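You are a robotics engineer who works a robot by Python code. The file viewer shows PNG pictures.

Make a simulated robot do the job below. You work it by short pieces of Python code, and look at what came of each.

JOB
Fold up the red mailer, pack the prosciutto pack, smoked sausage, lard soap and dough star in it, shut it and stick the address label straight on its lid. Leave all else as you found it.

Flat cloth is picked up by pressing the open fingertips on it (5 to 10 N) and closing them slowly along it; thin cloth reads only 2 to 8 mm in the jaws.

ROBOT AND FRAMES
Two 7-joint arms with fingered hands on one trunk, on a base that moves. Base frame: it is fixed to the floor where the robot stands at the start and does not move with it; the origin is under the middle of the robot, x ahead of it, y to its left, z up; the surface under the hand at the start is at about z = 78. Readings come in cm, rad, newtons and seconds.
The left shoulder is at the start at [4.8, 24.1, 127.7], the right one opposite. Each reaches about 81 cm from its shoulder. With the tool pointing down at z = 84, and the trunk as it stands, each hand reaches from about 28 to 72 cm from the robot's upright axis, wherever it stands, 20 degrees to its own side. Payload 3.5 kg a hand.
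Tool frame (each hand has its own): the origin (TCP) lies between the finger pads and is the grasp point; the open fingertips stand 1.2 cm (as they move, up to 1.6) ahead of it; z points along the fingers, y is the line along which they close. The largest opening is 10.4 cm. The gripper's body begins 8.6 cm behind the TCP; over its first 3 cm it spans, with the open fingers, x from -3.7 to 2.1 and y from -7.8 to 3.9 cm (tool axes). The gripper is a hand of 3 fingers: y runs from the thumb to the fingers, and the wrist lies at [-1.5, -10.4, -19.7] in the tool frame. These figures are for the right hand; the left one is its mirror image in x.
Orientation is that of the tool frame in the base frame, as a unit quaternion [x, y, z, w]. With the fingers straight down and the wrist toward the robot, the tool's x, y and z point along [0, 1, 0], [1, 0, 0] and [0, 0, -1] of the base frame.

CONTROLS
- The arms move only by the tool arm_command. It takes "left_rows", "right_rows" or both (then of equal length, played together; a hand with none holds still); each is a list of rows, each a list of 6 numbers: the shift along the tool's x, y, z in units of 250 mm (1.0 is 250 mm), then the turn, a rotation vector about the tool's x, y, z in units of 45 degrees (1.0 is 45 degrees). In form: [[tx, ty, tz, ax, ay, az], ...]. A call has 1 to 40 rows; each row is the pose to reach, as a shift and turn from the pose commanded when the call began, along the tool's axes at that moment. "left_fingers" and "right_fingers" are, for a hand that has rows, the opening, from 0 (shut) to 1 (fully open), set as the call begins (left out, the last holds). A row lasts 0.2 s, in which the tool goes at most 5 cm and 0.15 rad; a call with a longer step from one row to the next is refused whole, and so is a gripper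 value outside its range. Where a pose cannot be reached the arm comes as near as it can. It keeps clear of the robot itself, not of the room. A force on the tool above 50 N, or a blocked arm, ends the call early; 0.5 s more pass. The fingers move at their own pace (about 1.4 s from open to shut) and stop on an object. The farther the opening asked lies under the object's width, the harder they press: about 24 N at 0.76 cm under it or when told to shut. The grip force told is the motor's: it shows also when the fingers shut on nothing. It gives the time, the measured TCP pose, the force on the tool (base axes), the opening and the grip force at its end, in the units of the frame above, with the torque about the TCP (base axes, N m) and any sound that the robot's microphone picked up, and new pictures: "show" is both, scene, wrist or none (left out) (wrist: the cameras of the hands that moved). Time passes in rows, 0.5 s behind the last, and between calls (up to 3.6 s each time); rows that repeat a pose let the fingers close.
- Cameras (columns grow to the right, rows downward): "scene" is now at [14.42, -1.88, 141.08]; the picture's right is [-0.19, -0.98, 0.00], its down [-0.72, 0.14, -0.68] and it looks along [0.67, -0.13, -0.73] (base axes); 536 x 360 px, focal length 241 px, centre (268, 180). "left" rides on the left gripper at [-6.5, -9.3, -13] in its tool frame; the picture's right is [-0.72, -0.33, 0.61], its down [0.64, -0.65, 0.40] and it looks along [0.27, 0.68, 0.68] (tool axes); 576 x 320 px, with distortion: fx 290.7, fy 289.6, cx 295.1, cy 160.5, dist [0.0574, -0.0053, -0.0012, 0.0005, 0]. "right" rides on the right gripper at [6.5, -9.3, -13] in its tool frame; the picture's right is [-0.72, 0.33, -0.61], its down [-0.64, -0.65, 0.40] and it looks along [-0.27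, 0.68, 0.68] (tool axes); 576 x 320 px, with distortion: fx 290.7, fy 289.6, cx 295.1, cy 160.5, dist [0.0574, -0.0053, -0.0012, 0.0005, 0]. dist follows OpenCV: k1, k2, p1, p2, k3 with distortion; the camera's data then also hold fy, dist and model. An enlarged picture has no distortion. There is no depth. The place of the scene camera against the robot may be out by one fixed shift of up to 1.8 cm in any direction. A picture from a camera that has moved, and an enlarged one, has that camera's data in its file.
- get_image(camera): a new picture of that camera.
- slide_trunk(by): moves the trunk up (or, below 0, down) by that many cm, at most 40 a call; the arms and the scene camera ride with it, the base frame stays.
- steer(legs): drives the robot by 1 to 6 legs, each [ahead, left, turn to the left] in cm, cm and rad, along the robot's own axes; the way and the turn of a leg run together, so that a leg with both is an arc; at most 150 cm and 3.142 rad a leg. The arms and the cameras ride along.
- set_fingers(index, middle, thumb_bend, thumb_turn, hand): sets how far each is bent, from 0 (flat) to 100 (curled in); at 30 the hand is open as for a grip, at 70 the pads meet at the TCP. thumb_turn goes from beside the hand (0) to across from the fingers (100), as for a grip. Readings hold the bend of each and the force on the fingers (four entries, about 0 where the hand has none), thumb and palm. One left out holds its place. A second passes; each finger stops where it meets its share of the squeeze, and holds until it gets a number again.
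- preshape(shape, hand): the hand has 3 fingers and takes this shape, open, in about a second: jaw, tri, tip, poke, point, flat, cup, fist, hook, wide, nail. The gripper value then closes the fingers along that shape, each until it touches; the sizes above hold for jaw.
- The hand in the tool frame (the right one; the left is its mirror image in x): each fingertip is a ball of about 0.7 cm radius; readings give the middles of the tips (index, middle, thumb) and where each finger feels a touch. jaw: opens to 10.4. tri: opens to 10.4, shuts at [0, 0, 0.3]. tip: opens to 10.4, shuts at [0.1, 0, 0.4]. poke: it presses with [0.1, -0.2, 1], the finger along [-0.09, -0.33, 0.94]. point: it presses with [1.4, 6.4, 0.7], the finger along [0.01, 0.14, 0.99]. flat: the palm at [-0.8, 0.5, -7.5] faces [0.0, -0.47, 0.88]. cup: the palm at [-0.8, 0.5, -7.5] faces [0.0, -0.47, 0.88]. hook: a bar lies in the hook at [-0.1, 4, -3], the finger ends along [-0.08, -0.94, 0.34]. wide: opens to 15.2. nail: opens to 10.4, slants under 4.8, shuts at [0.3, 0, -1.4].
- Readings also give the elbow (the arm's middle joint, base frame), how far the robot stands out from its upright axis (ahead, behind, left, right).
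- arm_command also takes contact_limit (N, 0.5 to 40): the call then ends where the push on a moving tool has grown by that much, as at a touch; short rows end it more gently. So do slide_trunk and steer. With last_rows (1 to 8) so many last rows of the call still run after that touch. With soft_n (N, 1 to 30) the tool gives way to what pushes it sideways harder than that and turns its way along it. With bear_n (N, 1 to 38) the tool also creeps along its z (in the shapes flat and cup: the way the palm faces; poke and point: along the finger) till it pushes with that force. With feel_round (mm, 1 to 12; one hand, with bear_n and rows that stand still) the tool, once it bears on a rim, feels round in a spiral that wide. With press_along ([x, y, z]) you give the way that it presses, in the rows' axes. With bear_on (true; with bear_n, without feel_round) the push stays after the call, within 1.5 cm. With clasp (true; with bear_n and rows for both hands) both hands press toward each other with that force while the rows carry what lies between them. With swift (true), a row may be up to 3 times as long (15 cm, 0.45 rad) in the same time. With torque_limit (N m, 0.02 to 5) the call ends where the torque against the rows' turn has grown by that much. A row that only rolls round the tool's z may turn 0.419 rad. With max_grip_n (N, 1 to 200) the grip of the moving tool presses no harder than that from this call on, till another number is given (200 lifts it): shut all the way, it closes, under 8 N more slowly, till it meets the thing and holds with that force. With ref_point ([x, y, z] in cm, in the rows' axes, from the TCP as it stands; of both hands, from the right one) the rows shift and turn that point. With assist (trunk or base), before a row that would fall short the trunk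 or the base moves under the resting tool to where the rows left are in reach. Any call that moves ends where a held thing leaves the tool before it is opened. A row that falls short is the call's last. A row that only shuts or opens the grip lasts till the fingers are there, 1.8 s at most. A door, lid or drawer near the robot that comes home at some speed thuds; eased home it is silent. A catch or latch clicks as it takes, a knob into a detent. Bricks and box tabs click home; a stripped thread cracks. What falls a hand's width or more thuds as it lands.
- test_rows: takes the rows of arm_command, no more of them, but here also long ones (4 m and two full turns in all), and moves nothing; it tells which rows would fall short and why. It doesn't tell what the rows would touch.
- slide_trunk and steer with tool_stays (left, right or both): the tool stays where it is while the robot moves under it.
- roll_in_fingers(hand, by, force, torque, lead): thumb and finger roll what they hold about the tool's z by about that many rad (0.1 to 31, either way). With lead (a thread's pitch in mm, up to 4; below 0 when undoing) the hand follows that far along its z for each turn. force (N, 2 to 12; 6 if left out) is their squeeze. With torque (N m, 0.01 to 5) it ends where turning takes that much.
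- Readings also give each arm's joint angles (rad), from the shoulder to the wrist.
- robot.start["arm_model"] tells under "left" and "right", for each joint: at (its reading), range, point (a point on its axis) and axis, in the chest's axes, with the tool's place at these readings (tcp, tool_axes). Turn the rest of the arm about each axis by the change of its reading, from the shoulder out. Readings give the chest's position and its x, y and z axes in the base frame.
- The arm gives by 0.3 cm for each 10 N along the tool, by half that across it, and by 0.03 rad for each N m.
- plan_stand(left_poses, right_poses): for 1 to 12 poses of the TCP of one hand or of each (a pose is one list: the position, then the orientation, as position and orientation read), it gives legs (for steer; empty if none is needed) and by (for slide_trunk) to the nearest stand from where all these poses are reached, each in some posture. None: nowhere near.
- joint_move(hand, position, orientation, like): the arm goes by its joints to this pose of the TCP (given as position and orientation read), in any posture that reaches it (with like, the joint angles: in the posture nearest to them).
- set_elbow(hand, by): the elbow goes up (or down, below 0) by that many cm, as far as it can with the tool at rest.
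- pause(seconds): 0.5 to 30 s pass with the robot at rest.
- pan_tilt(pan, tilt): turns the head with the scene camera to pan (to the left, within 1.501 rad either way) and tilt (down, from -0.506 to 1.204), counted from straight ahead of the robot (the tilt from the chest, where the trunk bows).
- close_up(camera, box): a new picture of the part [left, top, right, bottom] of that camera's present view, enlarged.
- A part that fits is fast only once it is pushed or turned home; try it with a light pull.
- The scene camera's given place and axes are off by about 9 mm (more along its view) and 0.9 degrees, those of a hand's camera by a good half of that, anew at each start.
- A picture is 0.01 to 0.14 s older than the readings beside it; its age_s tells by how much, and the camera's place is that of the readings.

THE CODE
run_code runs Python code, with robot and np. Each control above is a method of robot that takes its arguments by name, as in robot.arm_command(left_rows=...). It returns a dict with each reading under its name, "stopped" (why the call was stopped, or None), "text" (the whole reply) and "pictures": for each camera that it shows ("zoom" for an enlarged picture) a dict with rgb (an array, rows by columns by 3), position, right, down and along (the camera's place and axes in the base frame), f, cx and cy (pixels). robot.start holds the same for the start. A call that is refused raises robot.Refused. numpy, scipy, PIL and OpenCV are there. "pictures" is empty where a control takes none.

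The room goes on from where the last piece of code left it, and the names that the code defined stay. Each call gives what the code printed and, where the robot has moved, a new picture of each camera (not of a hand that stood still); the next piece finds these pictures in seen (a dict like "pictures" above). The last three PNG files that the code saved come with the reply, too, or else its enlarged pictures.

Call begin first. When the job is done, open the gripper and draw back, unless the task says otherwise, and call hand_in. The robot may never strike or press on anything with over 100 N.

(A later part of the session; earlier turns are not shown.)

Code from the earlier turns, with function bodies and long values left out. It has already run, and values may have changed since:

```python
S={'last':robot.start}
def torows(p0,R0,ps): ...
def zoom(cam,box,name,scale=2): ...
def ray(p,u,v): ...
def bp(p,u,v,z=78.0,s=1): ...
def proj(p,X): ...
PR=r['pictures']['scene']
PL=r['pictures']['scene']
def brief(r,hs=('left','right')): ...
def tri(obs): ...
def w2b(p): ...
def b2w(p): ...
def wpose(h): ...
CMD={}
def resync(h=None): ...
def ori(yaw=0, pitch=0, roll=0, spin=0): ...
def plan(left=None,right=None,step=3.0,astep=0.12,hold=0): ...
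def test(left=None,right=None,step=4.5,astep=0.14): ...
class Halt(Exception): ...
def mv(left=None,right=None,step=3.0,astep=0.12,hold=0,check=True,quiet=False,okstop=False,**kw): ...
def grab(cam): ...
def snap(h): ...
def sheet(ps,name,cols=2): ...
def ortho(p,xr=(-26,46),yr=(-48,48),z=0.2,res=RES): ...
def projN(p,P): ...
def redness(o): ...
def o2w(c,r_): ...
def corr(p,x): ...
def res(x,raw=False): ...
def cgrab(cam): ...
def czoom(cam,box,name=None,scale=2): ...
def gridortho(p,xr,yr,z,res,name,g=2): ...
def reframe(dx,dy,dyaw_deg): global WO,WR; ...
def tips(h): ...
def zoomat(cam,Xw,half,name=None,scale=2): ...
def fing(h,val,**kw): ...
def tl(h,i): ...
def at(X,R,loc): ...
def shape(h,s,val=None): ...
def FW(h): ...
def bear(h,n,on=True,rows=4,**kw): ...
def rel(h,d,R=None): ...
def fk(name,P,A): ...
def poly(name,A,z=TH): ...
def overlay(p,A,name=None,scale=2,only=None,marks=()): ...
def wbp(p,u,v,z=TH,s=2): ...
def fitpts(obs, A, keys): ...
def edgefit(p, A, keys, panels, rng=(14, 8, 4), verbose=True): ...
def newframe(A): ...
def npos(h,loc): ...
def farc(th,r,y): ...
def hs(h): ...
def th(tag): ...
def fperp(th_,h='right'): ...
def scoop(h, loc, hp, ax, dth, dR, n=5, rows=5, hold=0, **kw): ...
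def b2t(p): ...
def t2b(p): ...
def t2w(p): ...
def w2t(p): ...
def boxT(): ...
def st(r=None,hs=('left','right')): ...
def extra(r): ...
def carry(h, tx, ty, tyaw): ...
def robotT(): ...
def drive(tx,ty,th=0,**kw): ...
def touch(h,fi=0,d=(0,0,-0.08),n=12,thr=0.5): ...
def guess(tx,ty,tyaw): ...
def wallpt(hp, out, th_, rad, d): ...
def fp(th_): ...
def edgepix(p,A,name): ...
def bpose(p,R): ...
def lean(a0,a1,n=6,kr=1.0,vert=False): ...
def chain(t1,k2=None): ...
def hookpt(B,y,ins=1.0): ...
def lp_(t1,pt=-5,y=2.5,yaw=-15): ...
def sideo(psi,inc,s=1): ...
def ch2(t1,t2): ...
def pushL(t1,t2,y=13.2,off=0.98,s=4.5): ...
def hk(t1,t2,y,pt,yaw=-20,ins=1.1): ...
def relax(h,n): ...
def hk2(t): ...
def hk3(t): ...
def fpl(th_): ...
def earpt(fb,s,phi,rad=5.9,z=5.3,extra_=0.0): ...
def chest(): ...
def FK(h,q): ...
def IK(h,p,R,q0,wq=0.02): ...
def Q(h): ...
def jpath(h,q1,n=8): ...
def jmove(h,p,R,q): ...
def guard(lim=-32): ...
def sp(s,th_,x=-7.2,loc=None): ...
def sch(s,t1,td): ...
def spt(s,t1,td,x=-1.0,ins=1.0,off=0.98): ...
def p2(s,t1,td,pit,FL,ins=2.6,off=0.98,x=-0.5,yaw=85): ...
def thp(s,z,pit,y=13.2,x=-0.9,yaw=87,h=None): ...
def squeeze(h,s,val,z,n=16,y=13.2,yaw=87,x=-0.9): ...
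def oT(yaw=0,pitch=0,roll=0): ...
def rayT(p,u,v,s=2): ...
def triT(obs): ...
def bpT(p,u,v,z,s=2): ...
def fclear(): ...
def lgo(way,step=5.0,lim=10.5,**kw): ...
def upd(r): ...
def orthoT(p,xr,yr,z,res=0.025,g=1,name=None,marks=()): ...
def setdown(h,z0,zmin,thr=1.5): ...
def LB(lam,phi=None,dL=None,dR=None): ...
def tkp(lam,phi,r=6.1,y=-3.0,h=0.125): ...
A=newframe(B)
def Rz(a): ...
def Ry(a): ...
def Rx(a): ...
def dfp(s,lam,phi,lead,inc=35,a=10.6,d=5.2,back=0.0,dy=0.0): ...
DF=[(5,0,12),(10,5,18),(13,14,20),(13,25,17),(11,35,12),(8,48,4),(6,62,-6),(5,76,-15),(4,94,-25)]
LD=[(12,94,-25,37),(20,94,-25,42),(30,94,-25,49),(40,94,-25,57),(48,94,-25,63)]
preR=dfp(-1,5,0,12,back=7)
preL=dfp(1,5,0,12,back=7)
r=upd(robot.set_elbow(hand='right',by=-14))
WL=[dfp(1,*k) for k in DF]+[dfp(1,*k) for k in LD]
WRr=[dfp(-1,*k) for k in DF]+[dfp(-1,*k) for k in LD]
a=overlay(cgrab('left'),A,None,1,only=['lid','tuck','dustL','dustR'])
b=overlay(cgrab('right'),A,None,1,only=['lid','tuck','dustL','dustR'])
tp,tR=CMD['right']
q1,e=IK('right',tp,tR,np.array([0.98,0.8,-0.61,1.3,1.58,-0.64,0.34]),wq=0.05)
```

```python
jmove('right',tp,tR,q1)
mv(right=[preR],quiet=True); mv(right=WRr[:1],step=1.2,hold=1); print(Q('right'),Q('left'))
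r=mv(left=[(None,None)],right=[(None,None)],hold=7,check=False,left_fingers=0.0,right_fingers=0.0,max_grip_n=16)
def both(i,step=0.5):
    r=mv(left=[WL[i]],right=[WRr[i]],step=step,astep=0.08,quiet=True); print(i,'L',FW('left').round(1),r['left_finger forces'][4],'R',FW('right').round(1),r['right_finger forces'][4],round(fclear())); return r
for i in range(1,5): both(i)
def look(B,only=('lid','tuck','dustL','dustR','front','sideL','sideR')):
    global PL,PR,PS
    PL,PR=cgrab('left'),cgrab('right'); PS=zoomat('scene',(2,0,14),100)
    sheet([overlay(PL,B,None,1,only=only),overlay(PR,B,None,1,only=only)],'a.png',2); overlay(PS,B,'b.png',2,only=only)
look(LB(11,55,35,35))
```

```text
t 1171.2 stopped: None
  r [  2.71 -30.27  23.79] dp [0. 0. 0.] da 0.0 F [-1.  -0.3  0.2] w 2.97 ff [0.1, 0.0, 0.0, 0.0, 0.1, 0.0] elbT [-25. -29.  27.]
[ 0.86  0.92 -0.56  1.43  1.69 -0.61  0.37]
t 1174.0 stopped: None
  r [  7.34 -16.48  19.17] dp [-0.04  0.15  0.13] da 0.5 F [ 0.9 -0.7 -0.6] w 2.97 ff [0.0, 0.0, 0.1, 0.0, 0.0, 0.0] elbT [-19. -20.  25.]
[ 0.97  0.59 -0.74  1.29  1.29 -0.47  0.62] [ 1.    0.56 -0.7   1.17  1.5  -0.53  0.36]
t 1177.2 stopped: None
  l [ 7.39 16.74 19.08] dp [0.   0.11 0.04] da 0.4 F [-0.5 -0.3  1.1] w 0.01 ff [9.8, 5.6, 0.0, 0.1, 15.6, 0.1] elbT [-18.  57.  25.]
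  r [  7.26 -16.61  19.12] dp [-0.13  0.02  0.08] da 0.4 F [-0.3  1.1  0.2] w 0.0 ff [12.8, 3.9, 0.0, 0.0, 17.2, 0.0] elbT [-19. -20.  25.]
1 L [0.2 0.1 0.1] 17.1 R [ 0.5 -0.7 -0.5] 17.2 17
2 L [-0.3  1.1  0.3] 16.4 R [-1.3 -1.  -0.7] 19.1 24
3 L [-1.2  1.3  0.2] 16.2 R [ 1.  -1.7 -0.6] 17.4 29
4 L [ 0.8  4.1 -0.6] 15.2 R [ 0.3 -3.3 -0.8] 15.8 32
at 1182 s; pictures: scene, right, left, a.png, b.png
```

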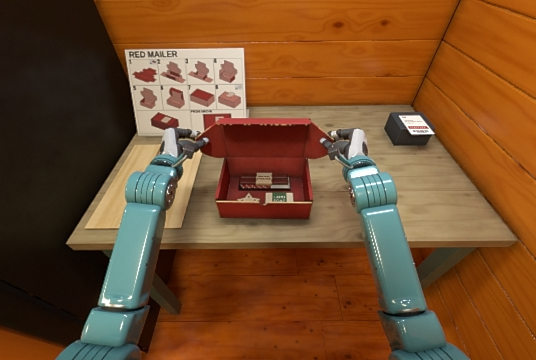

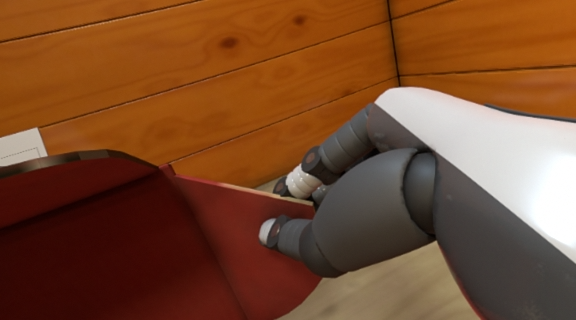

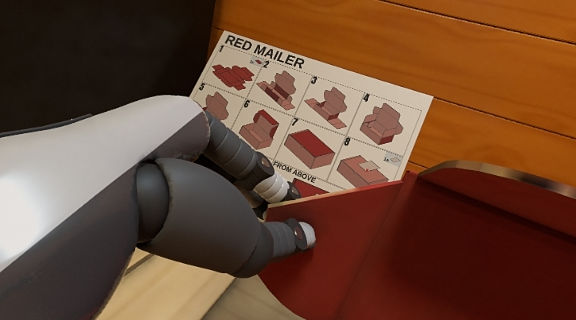

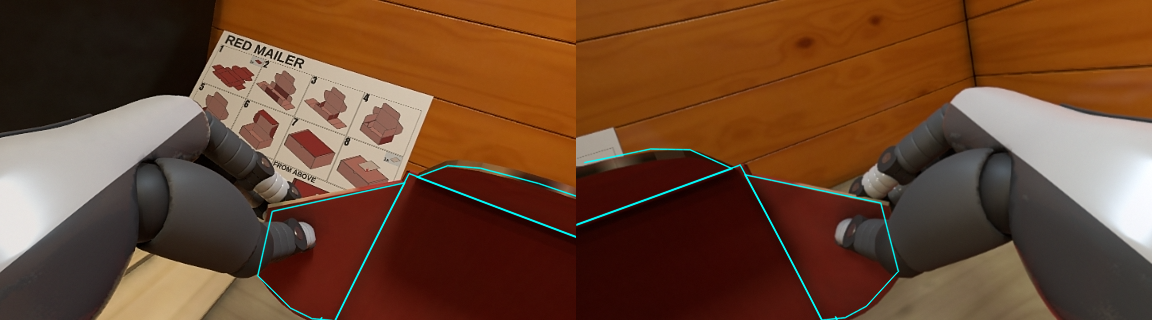

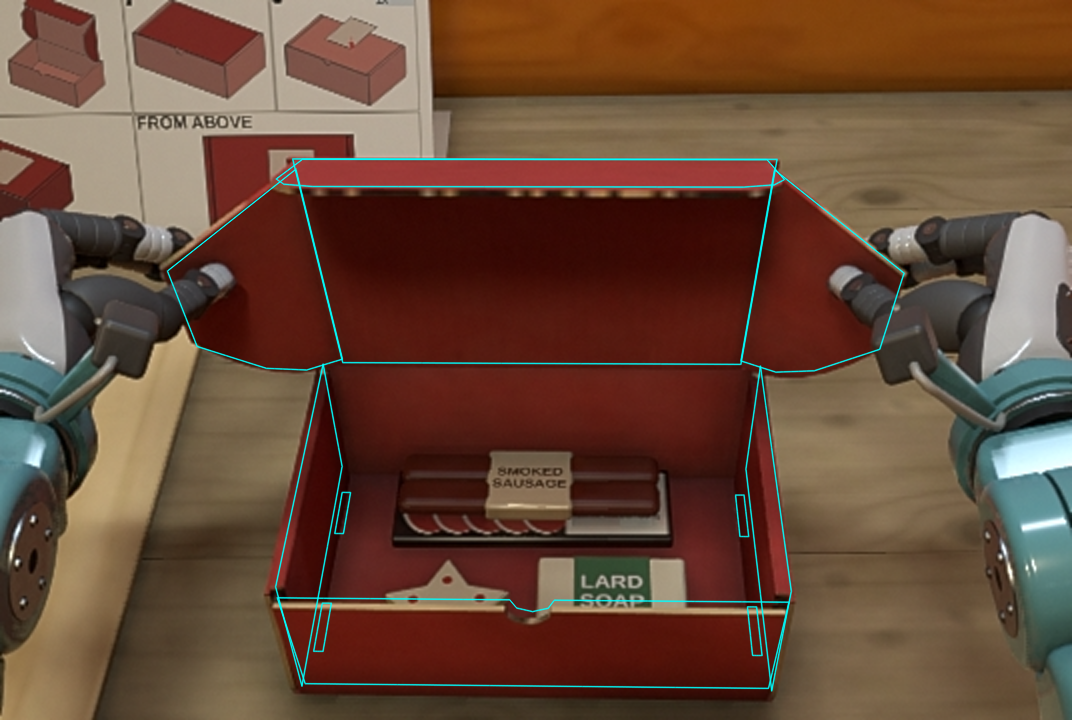

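```python
for i in range(5,9): both(i)
print(Q('left'),Q('right')); st()
look(LB(4,55,94,94))
```

```text
5 L [-0.6  3.6  0.5] 14.3 R [ 1.2 -3.9 -0.6] 15.2 34
6 L [-0.1  1.5 -0.5] 14.5 R [ 1.2 -3.7  0.1] 16.2 35
7 L [-0.2  2.9  1.1] 15.8 R [-0.1 -5.5  0.2] 17.2 36
8 L [-0.8  8.8  1. ] 19.6 R [ 0.  -8.3  0.1] 21.3 37
[ 0.6  -0.14 -0.34  1.71 -0.57 -1.31  2.01] [ 0.59 -0.19 -0.37  1.68 -0.67 -1.33  2.08]
t 1186.9 stopped: None
  l [ 2.07 11.56 18.97] dp [-0.06  0.57  0.31] da 1.4 F [-0.8  8.8  1. ] w 0.01 ff [15.7, 12.9, 0.1, 0.1, 19.6, 0.0] elbT [-24.  38.  15.]
  r [  2.06 -11.36  18.74] dp [-0.06 -0.37  0.08] da 1.3 F [ 0.  -8.3  0.1] w 0.0 ff [18.1, 12.3, 0.0, 0.1, 21.3, 0.1] elbT [-25.   2.  16.]
at 1187 s; pictures: scene, right, left, a.png, b.png
```

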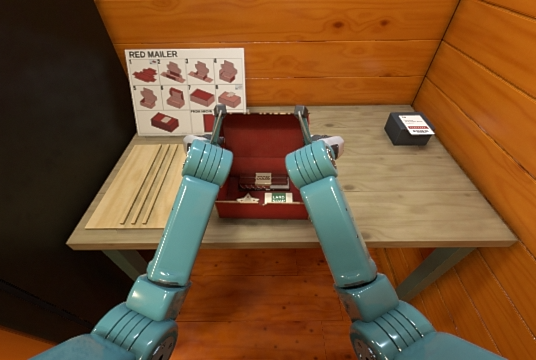

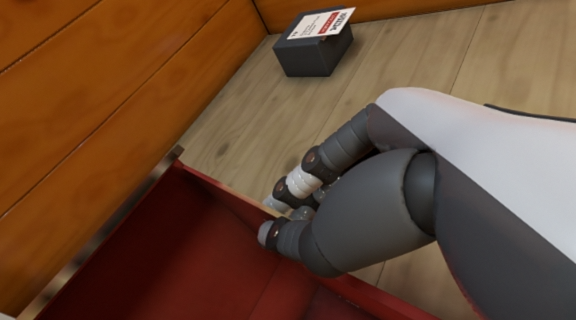

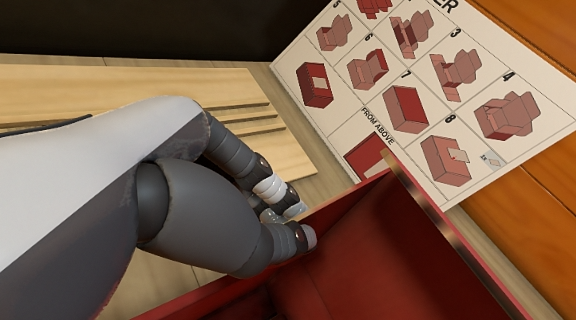

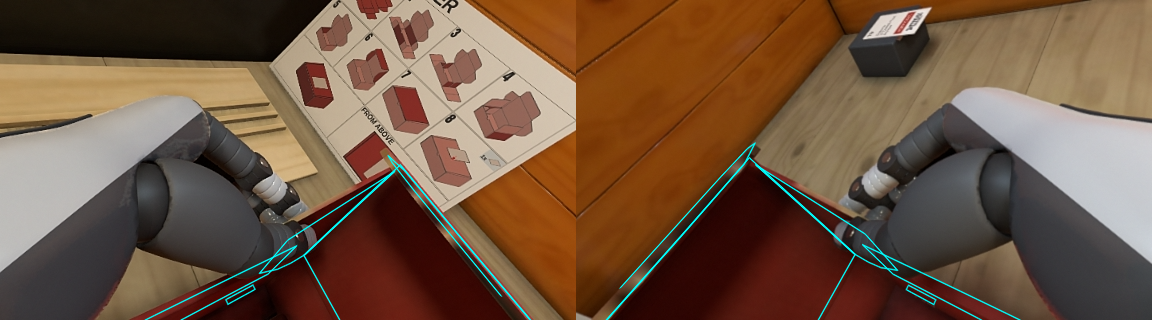

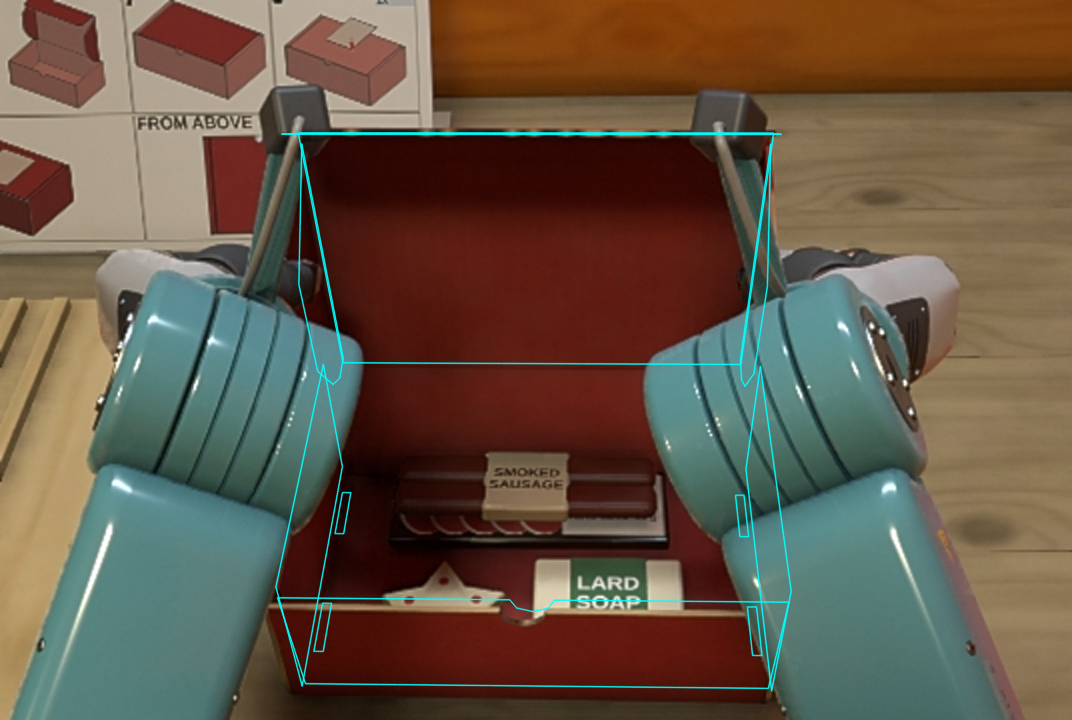

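```python
print(tips('left').round(2),tips('right').round(2),S['last']['left_touch'],S['last']['right_touch'])
a=czoom('left',[200,170,400,320]); b=czoom('right',[190,170,390,320]); sheet([a,b],'a.png',2)
B=edgefit(PS,{**LB(2,55,90,90),'pose':(-0.7,0.3,0)},['pose'],['front'],rng=(6,3))
sheet([overlay(a,B,None,1,only=['dustL','spineL','lid']),overlay(b,B,None,1,only=['dustR','spineR','lid'])],'b.png',2)
```

```text
[[ 2.77 11.88 18.93]
 [ 1.84 12.03 17.78]
 [ 2.08 10.62 19.02]] [[  2.92 -11.47  19.18]
 [  1.92 -11.65  17.63]
 [  2.02 -10.35  18.98]] [[-0.44, 0.14, 0.56], [1.47, 0.3, 0.93], [0.05, -1.06, -1.93]] [[0.84, -0.06, 0.56], [-1.27, 0.14, 0.88], [0.26, -1.27, -2.07]]
{'pose': [-0.73, 0.42, -0.6]} n 33 med 0.04
at 1187 s; pictures: a.png, b.png
```

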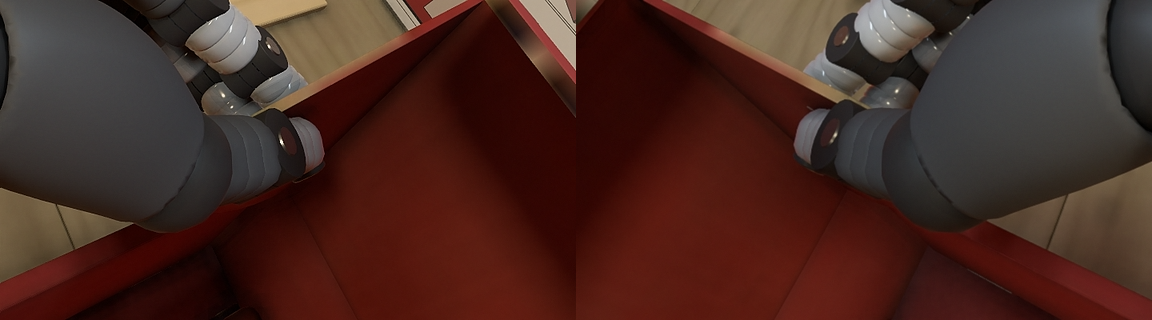

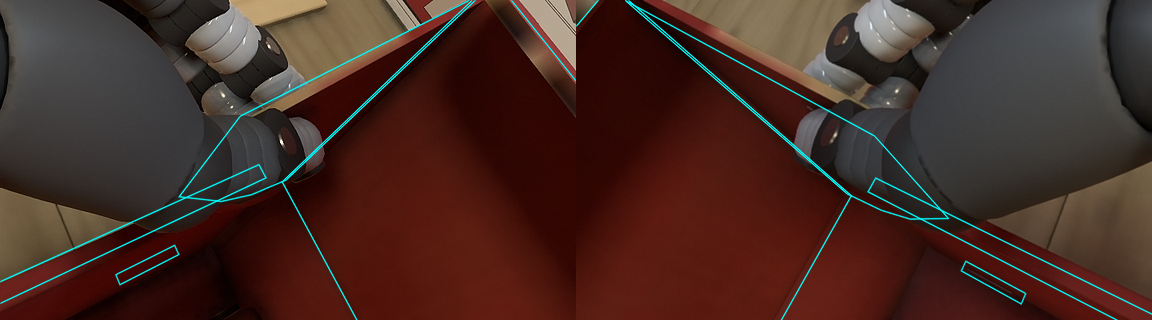

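```python
B['dustL']=B['dustR']=90; B['pose']=(-0.73,0.38,-0.3); A=newframe(B); resync()
r=mv(left=[dfp(1,3,96,-22)],right=[dfp(-1,3,96,-22)],step=0.4,astep=0.06,hold=3,left_fingers=0.0,right_fingers=0.0,max_grip_n=9)
print(tips('left').round(2),tips('right').round(2),S['last']['left_touch'],S['last']['right_touch'])
a=czoom('left',[200,150,420,320]); b=czoom('right',[170,150,390,320]); B=LB(3,55,94,94)
sheet([a,b,overlay(a,B,None,1,only=['dustL','spineL','lid']),overlay(b,B,None,1,only=['dustR','spineR','lid'])],'a.png',2)
```

```text
t 1188.4 stopped: None
  l [ 2.33 10.66 18.67] dp [ 0.02 -0.12 -0.1 ] da 0.5 F [-0.5  7.3  0.7] w 0.07 ff [12.1, 5.9, 0.0, 0.0, 10.4, 0.0] elbT [-23.  39.  16.]
  r [  2.23 -10.8   18.83] dp [-0.08 -0.01  0.06] da 0.5 F [-0.1 -7.7  0.2] w 0.0 ff [16.2, 5.2, 0.0, 0.1, 13.6, 0.0] elbT [-23.   1.  16.]
[[ 3.27 11.29 18.88]
 [ 2.08 11.21 17.45]
 [ 2.46  9.78 18.86]] [[  3.02 -11.01  18.97]
 [  2.22 -11.13  17.48]
 [  2.3   -9.62  19.1 ]] [[-0.75, 0.26, 0.71], [1.23, 0.4, 0.78], [-0.22, -1.07, -1.83]] [[0.63, 0.17, 0.61], [-1.3, 0.22, 0.78], [0.08, -1.24, -1.92]]
at 1188 s; pictures: scene, right, left, a.png
```

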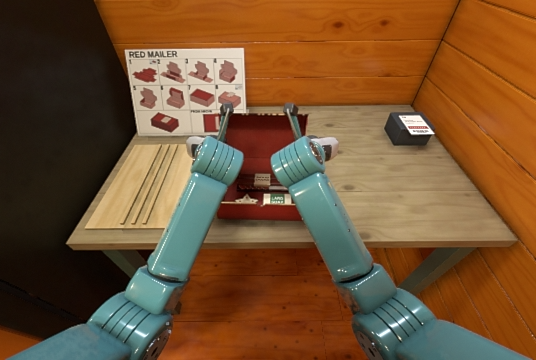

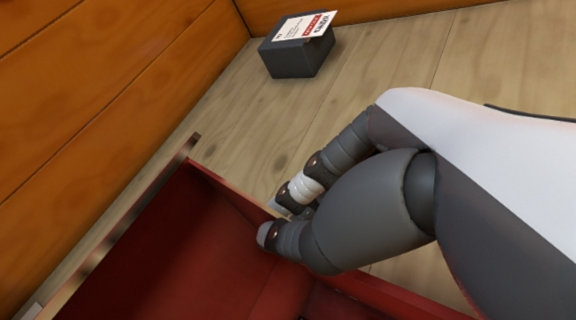

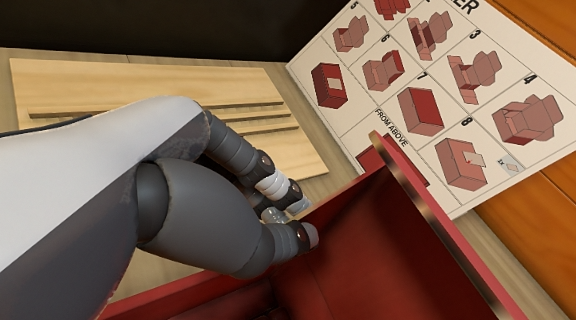

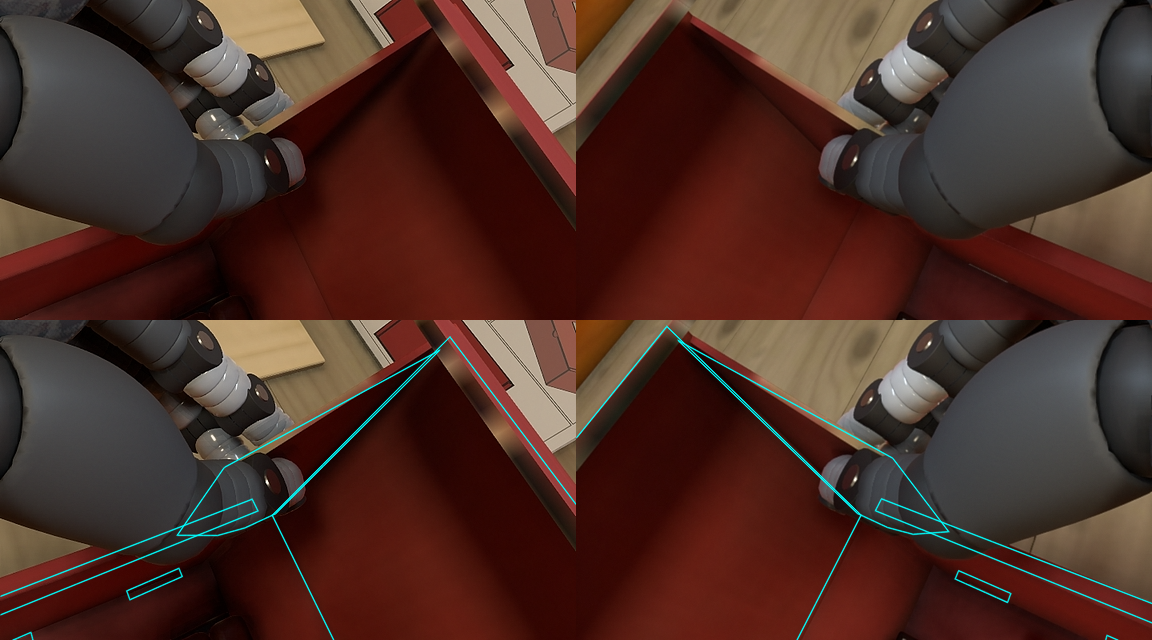

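```python
LD=[(10,95,-22,37),(17,95,-22,41),(24,95,-22,45),(31,95,-22,50),(39,95,-22,56),(48,95,-22,63)]
WL=[dfp(1,*k) for k in LD]; WRr=[dfp(-1,*k) for k in LD]
print(test(left=WL,right=WRr))
for i in range(4): both(i)
st()
look(LB(31,55,94,94),only=('lid','tuck','dustL','dustR','front','spineL','spineR'))
```

```text
every row is in reach
0 L [-0.6  7.8  1.5] 10.7 R [-0.  -8.  -0.1] 13.0 33
1 L [-0.7  6.3  4.7] 9.0 R [ 1.1 -7.   0.5] 12.2 31
2 L [1.7 5.7 2.9] 8.4 R [-1.7 -7.3  2. ] 11.7 30
3 L [0.3 5.7 3.7] 9.2 R [-1.8 -6.6  1.8] 11.7 30
t 1192.8 stopped: None
  l [-1.93 10.37 15.  ] dp [-0.03 -0.52  0.2 ] da 0.8 F [0.3 5.7 3.7] w 0.05 ff [11.1, 3.0, 0.0, 0.0, 9.2, 0.0] elbT [-28.  45.  13.]
  r [ -2.14 -10.81  15.2 ] dp [-0.24  0.07  0.4 ] da 0.9 F [-1.8 -6.6  1.8] w 0.0 ff [15.0, 2.8, 0.0, 0.1, 11.7, 0.0] elbT [-28.  -5.  13.]
at 1193 s; pictures: scene, right, left, a.png, b.png
```

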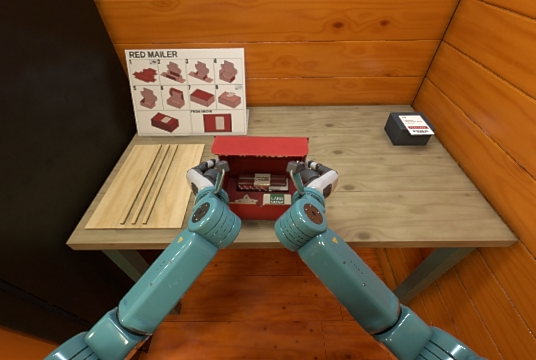

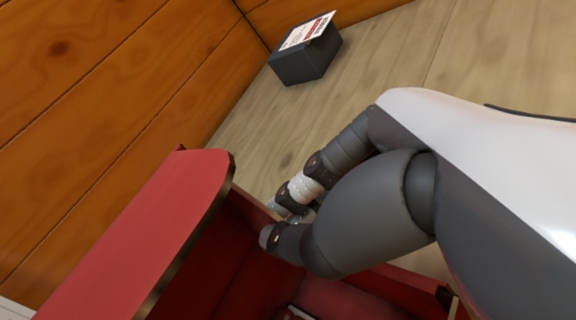

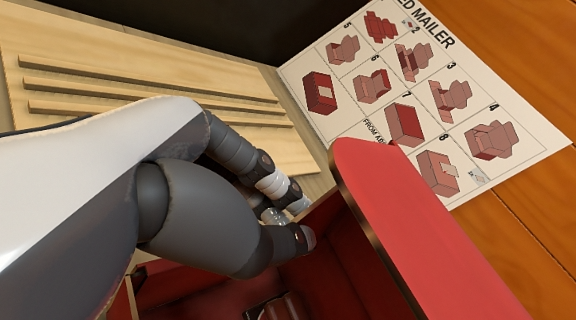

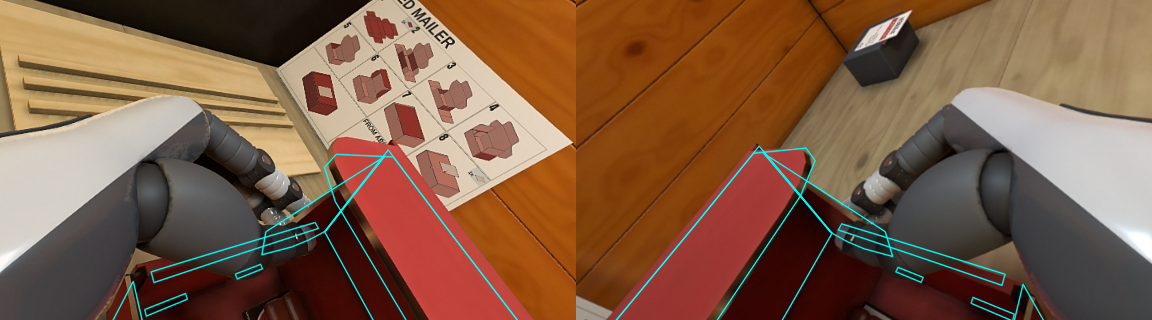

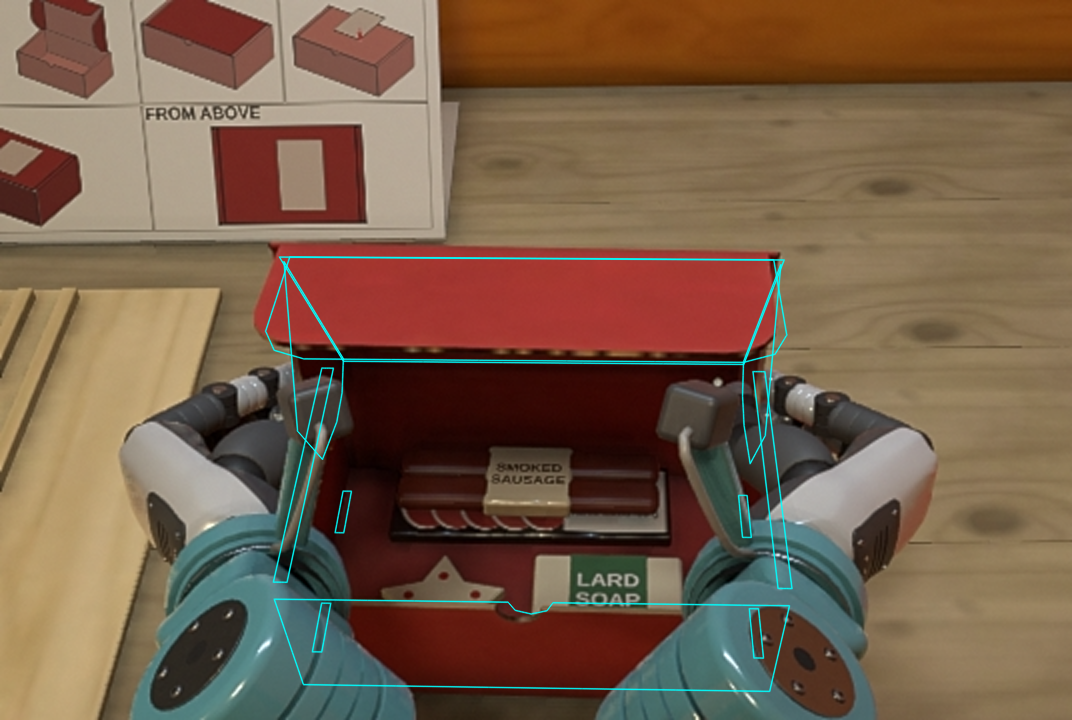

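```python
WL=[dfp(1,*k,dy=0.55) for k in LD]; WRr=[dfp(-1,*k,dy=0.3) for k in LD]
for i in (3,4,5): both(i)
st(); print(tips('left').round(2),tips('right').round(2))
look(LB(46,55,94,94),only=('lid','tuck','dustL','dustR','front','spineL','spineR'))
```

```text
3 L [0.4 3.1 3.7] 8.7 R [-1.  -5.2  2. ] 12.3 30
4 L [-1.   2.7  2.2] 8.9 R [-1.2 -6.4  2.9] 12.5 30
5 L [-0.1  2.9  1.9] 9.1 R [-0.9 -5.1  2.5] 12.2 30
t 1196.2 stopped: None
  l [-3.16 10.9  11.72] dp [ 0.18 -0.54  0.12] da 0.8 F [-0.1  2.9  1.9] w 0.0 ff [10.3, 1.8, 0.0, 0.0, 9.1, 0.1] elbT [-30.  46.  12.]
  r [ -3.42 -10.51  11.9 ] dp [-0.07  0.08  0.3 ] da 1.2 F [-0.9 -5.1  2.5] w 0.0 ff [14.2, 2.3, 0.0, 0.0, 12.2, 0.0] elbT [-30.  -6.  12.]
[[-2.37 11.33 12.19]
 [-3.08 11.29 10.53]
 [-3.19  9.88 11.81]] [[ -2.76 -10.7   12.29]
 [ -3.18 -10.64  10.82]
 [ -3.57  -9.28  12.05]]
at 1196 s; pictures: scene, right, left, a.png, b.png
```

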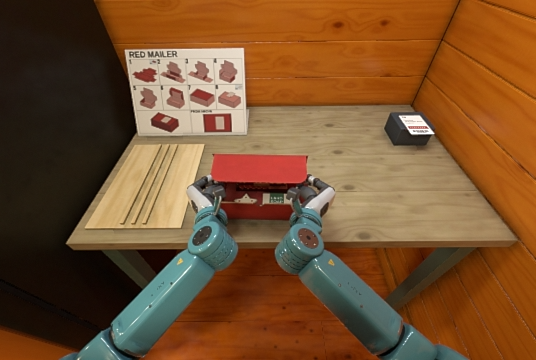

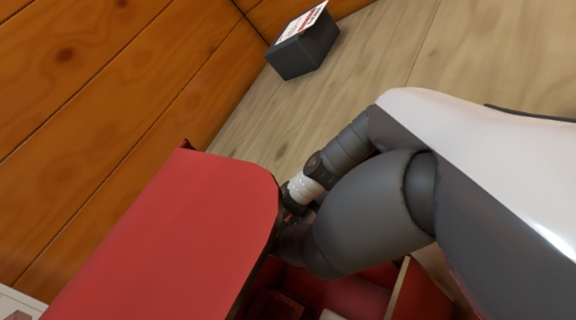

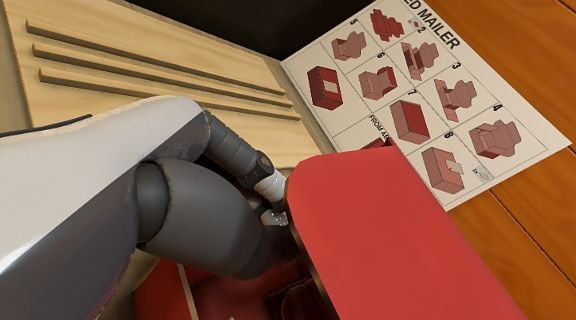

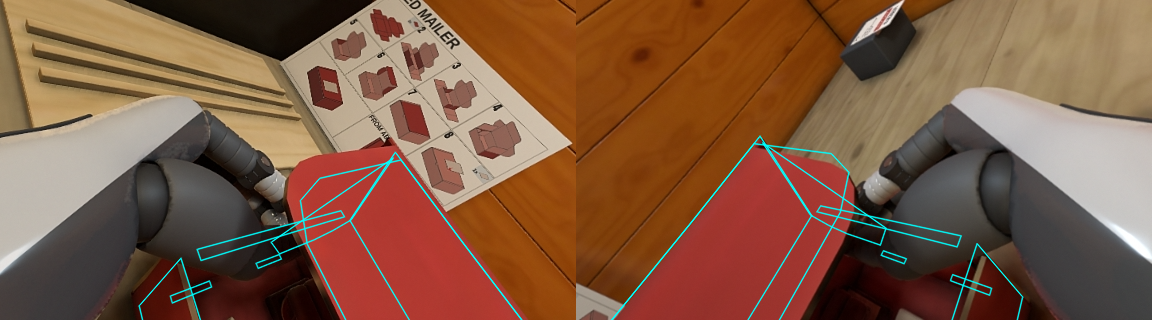

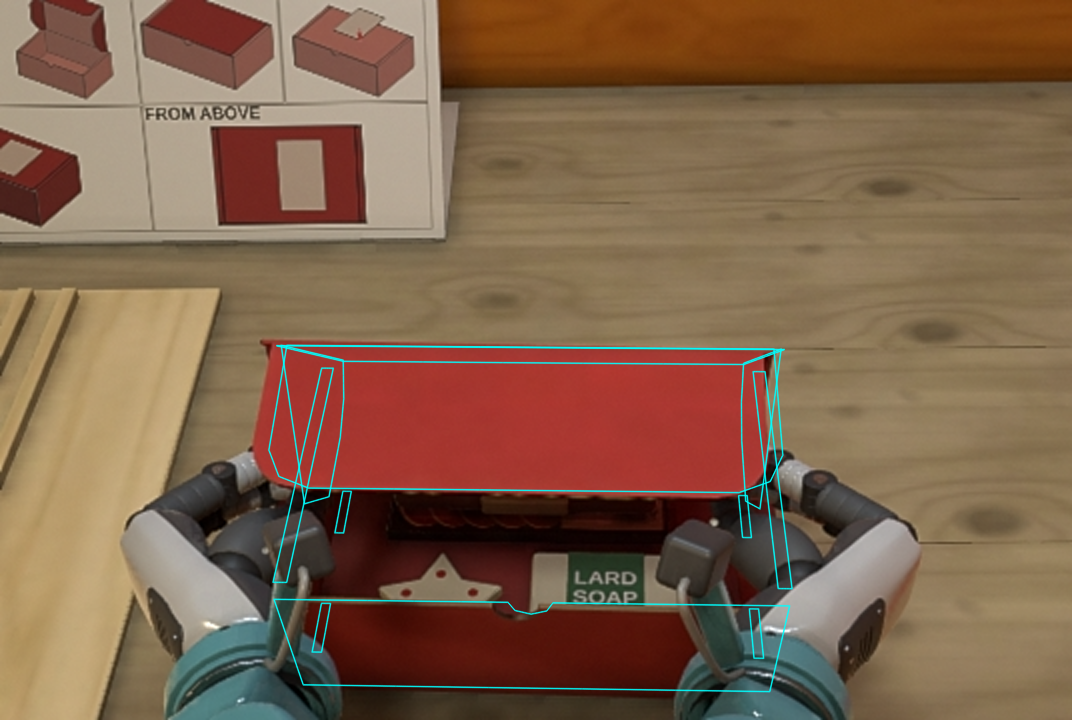

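```python
r=mv(left=[rel('left',(0,1.1,0))],right=[rel('right',(0,-0.55,0))],step=0.3,hold=1,check=False)
r=mv(left=[(None,None)],right=[(None,None)],hold=7,check=False,left_fingers=0.22,right_fingers=0.22,max_grip_n=14)
print(tips('left').round(2),tips('right').round(2))
B={**LB(40,55,90,90),'pose':(0,0.7,0)}; look(B,only=('lid','tuck','dustL','dustR','front','spineL','spineR'))
```

```text
t 1197.3 stopped: None
  l [-3.3  11.84 11.45] dp [ 0.04 -0.69 -0.15] da 1.1 F [1.5 0.8 1.3] w 0.0 ff [6.0, 3.7, 0.1, 0.0, 9.1, 0.1] elbT [-31.  48.  12.]
  r [ -3.31 -10.77  11.89] dp [0.03 0.37 0.29] da 1.2 F [-1.2 -2.1  1.7] w 0.0 ff [10.9, 2.9, 0.0, 0.0, 11.7, 0.0] elbT [-30.  -6.  12.]
t 1200.7 stopped: None
  l [-3.32 11.88 11.43] dp [ 0.02 -0.66 -0.17] da 1.4 F [ 1.1 -0.4  0. ] w 2.07 ff [0.0, 0.0, 0.0, 0.0, 0.0, 0.0] elbT [-31.  47.  12.]
  r [ -3.34 -10.82  11.64] dp [0.   0.32 0.04] da 1.5 F [-0.   0.1 -0.1] w 2.47 ff [0.0, 0.1, 0.0, 0.1, 0.0, 0.0] elbT [-30.  -6.  12.]
[[-2.2  13.66 11.59]
 [-2.69 13.33  9.97]
 [-3.67  9.94 11.73]] [[ -2.22 -12.39  11.84]
 [ -2.77 -12.3   10.19]
 [ -3.71  -8.84  11.87]]
at 1201 s; pictures: scene, right, left, a.png, b.png
```

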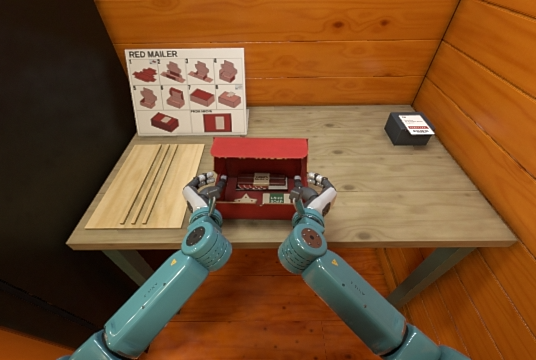

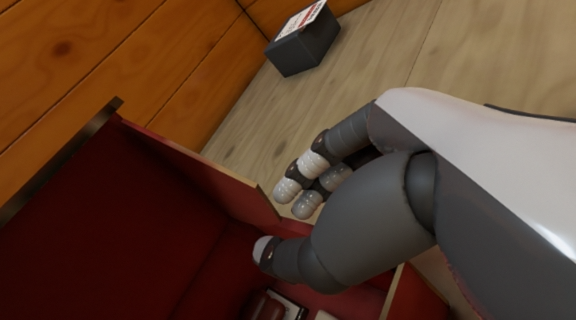

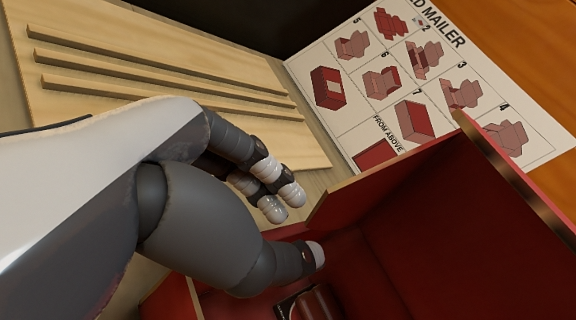

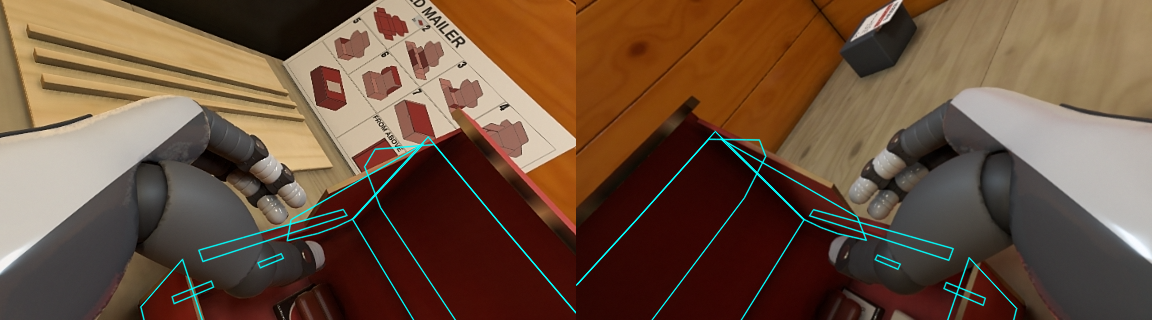

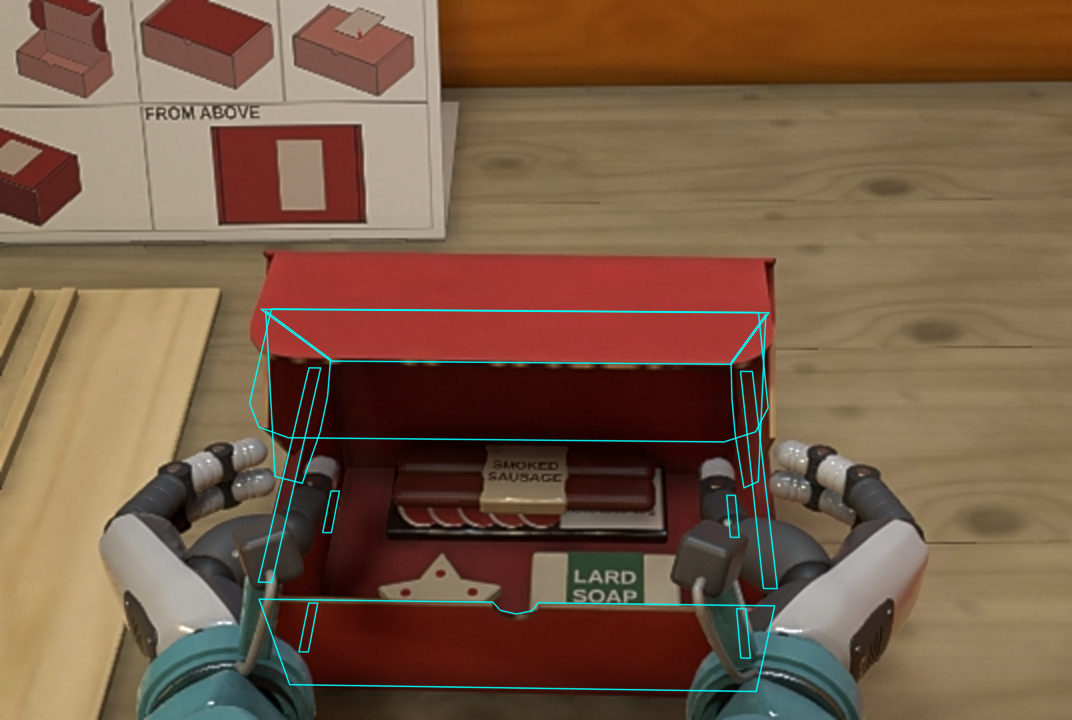

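```python
def lidrow(p):
    # row of the lid's far edge (tuck crease) at the middle, from red/not-red
    rd=redness(np.asarray(p['rgb'])); c=rd[:,240:300].mean(1); i=np.argmax(c[110:]>0.5*(c.max()))+110; return i-1+(0.5*c.max()-c[i-1])/(c[i]-c[i-1])
box=[200,100,330,190]
p=czoom('scene',box); print(lidrow(p))
r=upd(robot.pause(seconds=2)); p=czoom('scene',box); print(lidrow(p))
B=edgefit(PS,{**LB(31,55,88,88),'pose':(0,0.7,0)},['lid'],['tuck'],rng=(5,3)); look(B,only=('lid','tuck','dustL','dustR','front','spineL','spineR'))
```

```text
150.65752393007278
150.65396916866302
{'lid': 33.53} n 42 med 0.66
at 1203 s; pictures: scene, a.png, b.png
```

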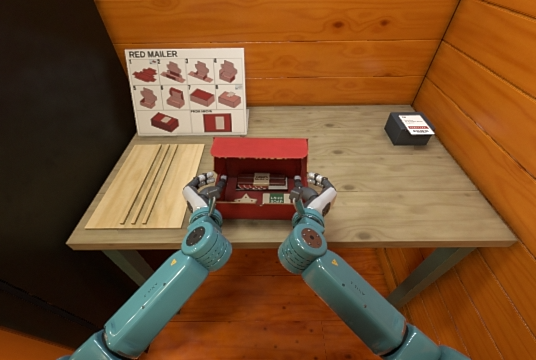

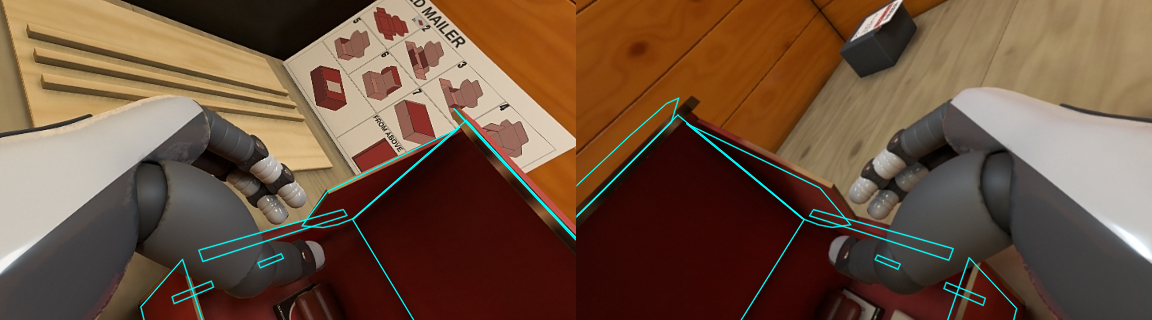

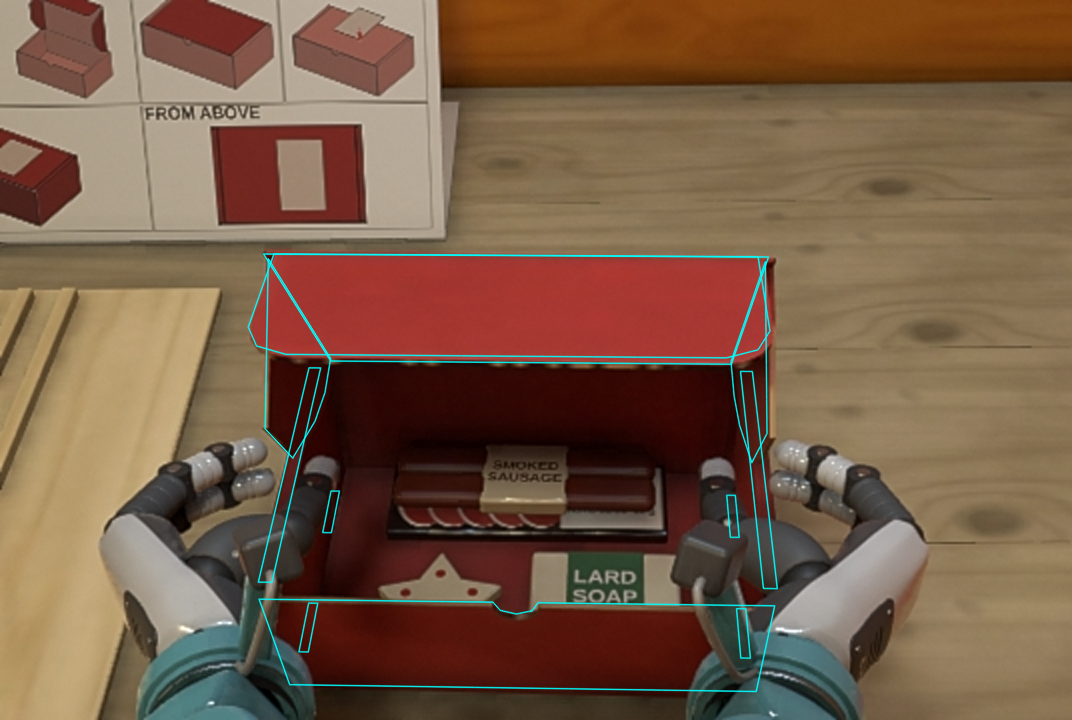

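```python
resync()
mv(left=[rel('left',(-6,0.5,1.5)),rel('left',(-8,7,3))],right=[rel('right',(-6,-0.5,1.5)),rel('right',(-8,-7,3))],step=2)
PS=zoomat('scene',(0,0,10),100); B=edgefit(PS,{**LB(30.5,56,88,88),'pose':(0,0.6,0)},['pose','lid','front'],['front','sideL','sideR','tuck'],rng=(6,4,3)); overlay(PS,B,'b.png',2,only=('lid','tuck','dustL','dustR','front','sideL','sideR'))
print(Q('left'),Q('right'),fclear())
```

```text
t 1205.2 stopped: None
  l [-11.37  18.92  14.25] dp [-0.05  0.04 -0.18] da 0.4 F [-0.5 -0.1 -0.9] w 2.07 ff [0.1, 0.0, 0.1, 0.1, 0.0, 0.0] elbT [-38.  55.  14.]
  r [-11.41 -17.57  14.47] dp [-0.06  0.25 -0.17] da 0.0 F [0.3 0.1 0.3] w 2.47 ff [0.0, 0.0, 0.0, 0.0, 0.0, 0.0] elbT [-37. -14.  12.]
{'pose': [-0.24, 0.57, -0.79], 'lid': 32.89, 'front': 85.36} n 151 med 0.39
[ 0.13  0.48 -0.59  2.18 -0.71 -1.17  2.69] [ 0.17  0.35 -0.72  2.15 -0.86 -1.31  2.68] 27.562115198457725
at 1205 s; pictures: scene, right, left, b.png
```

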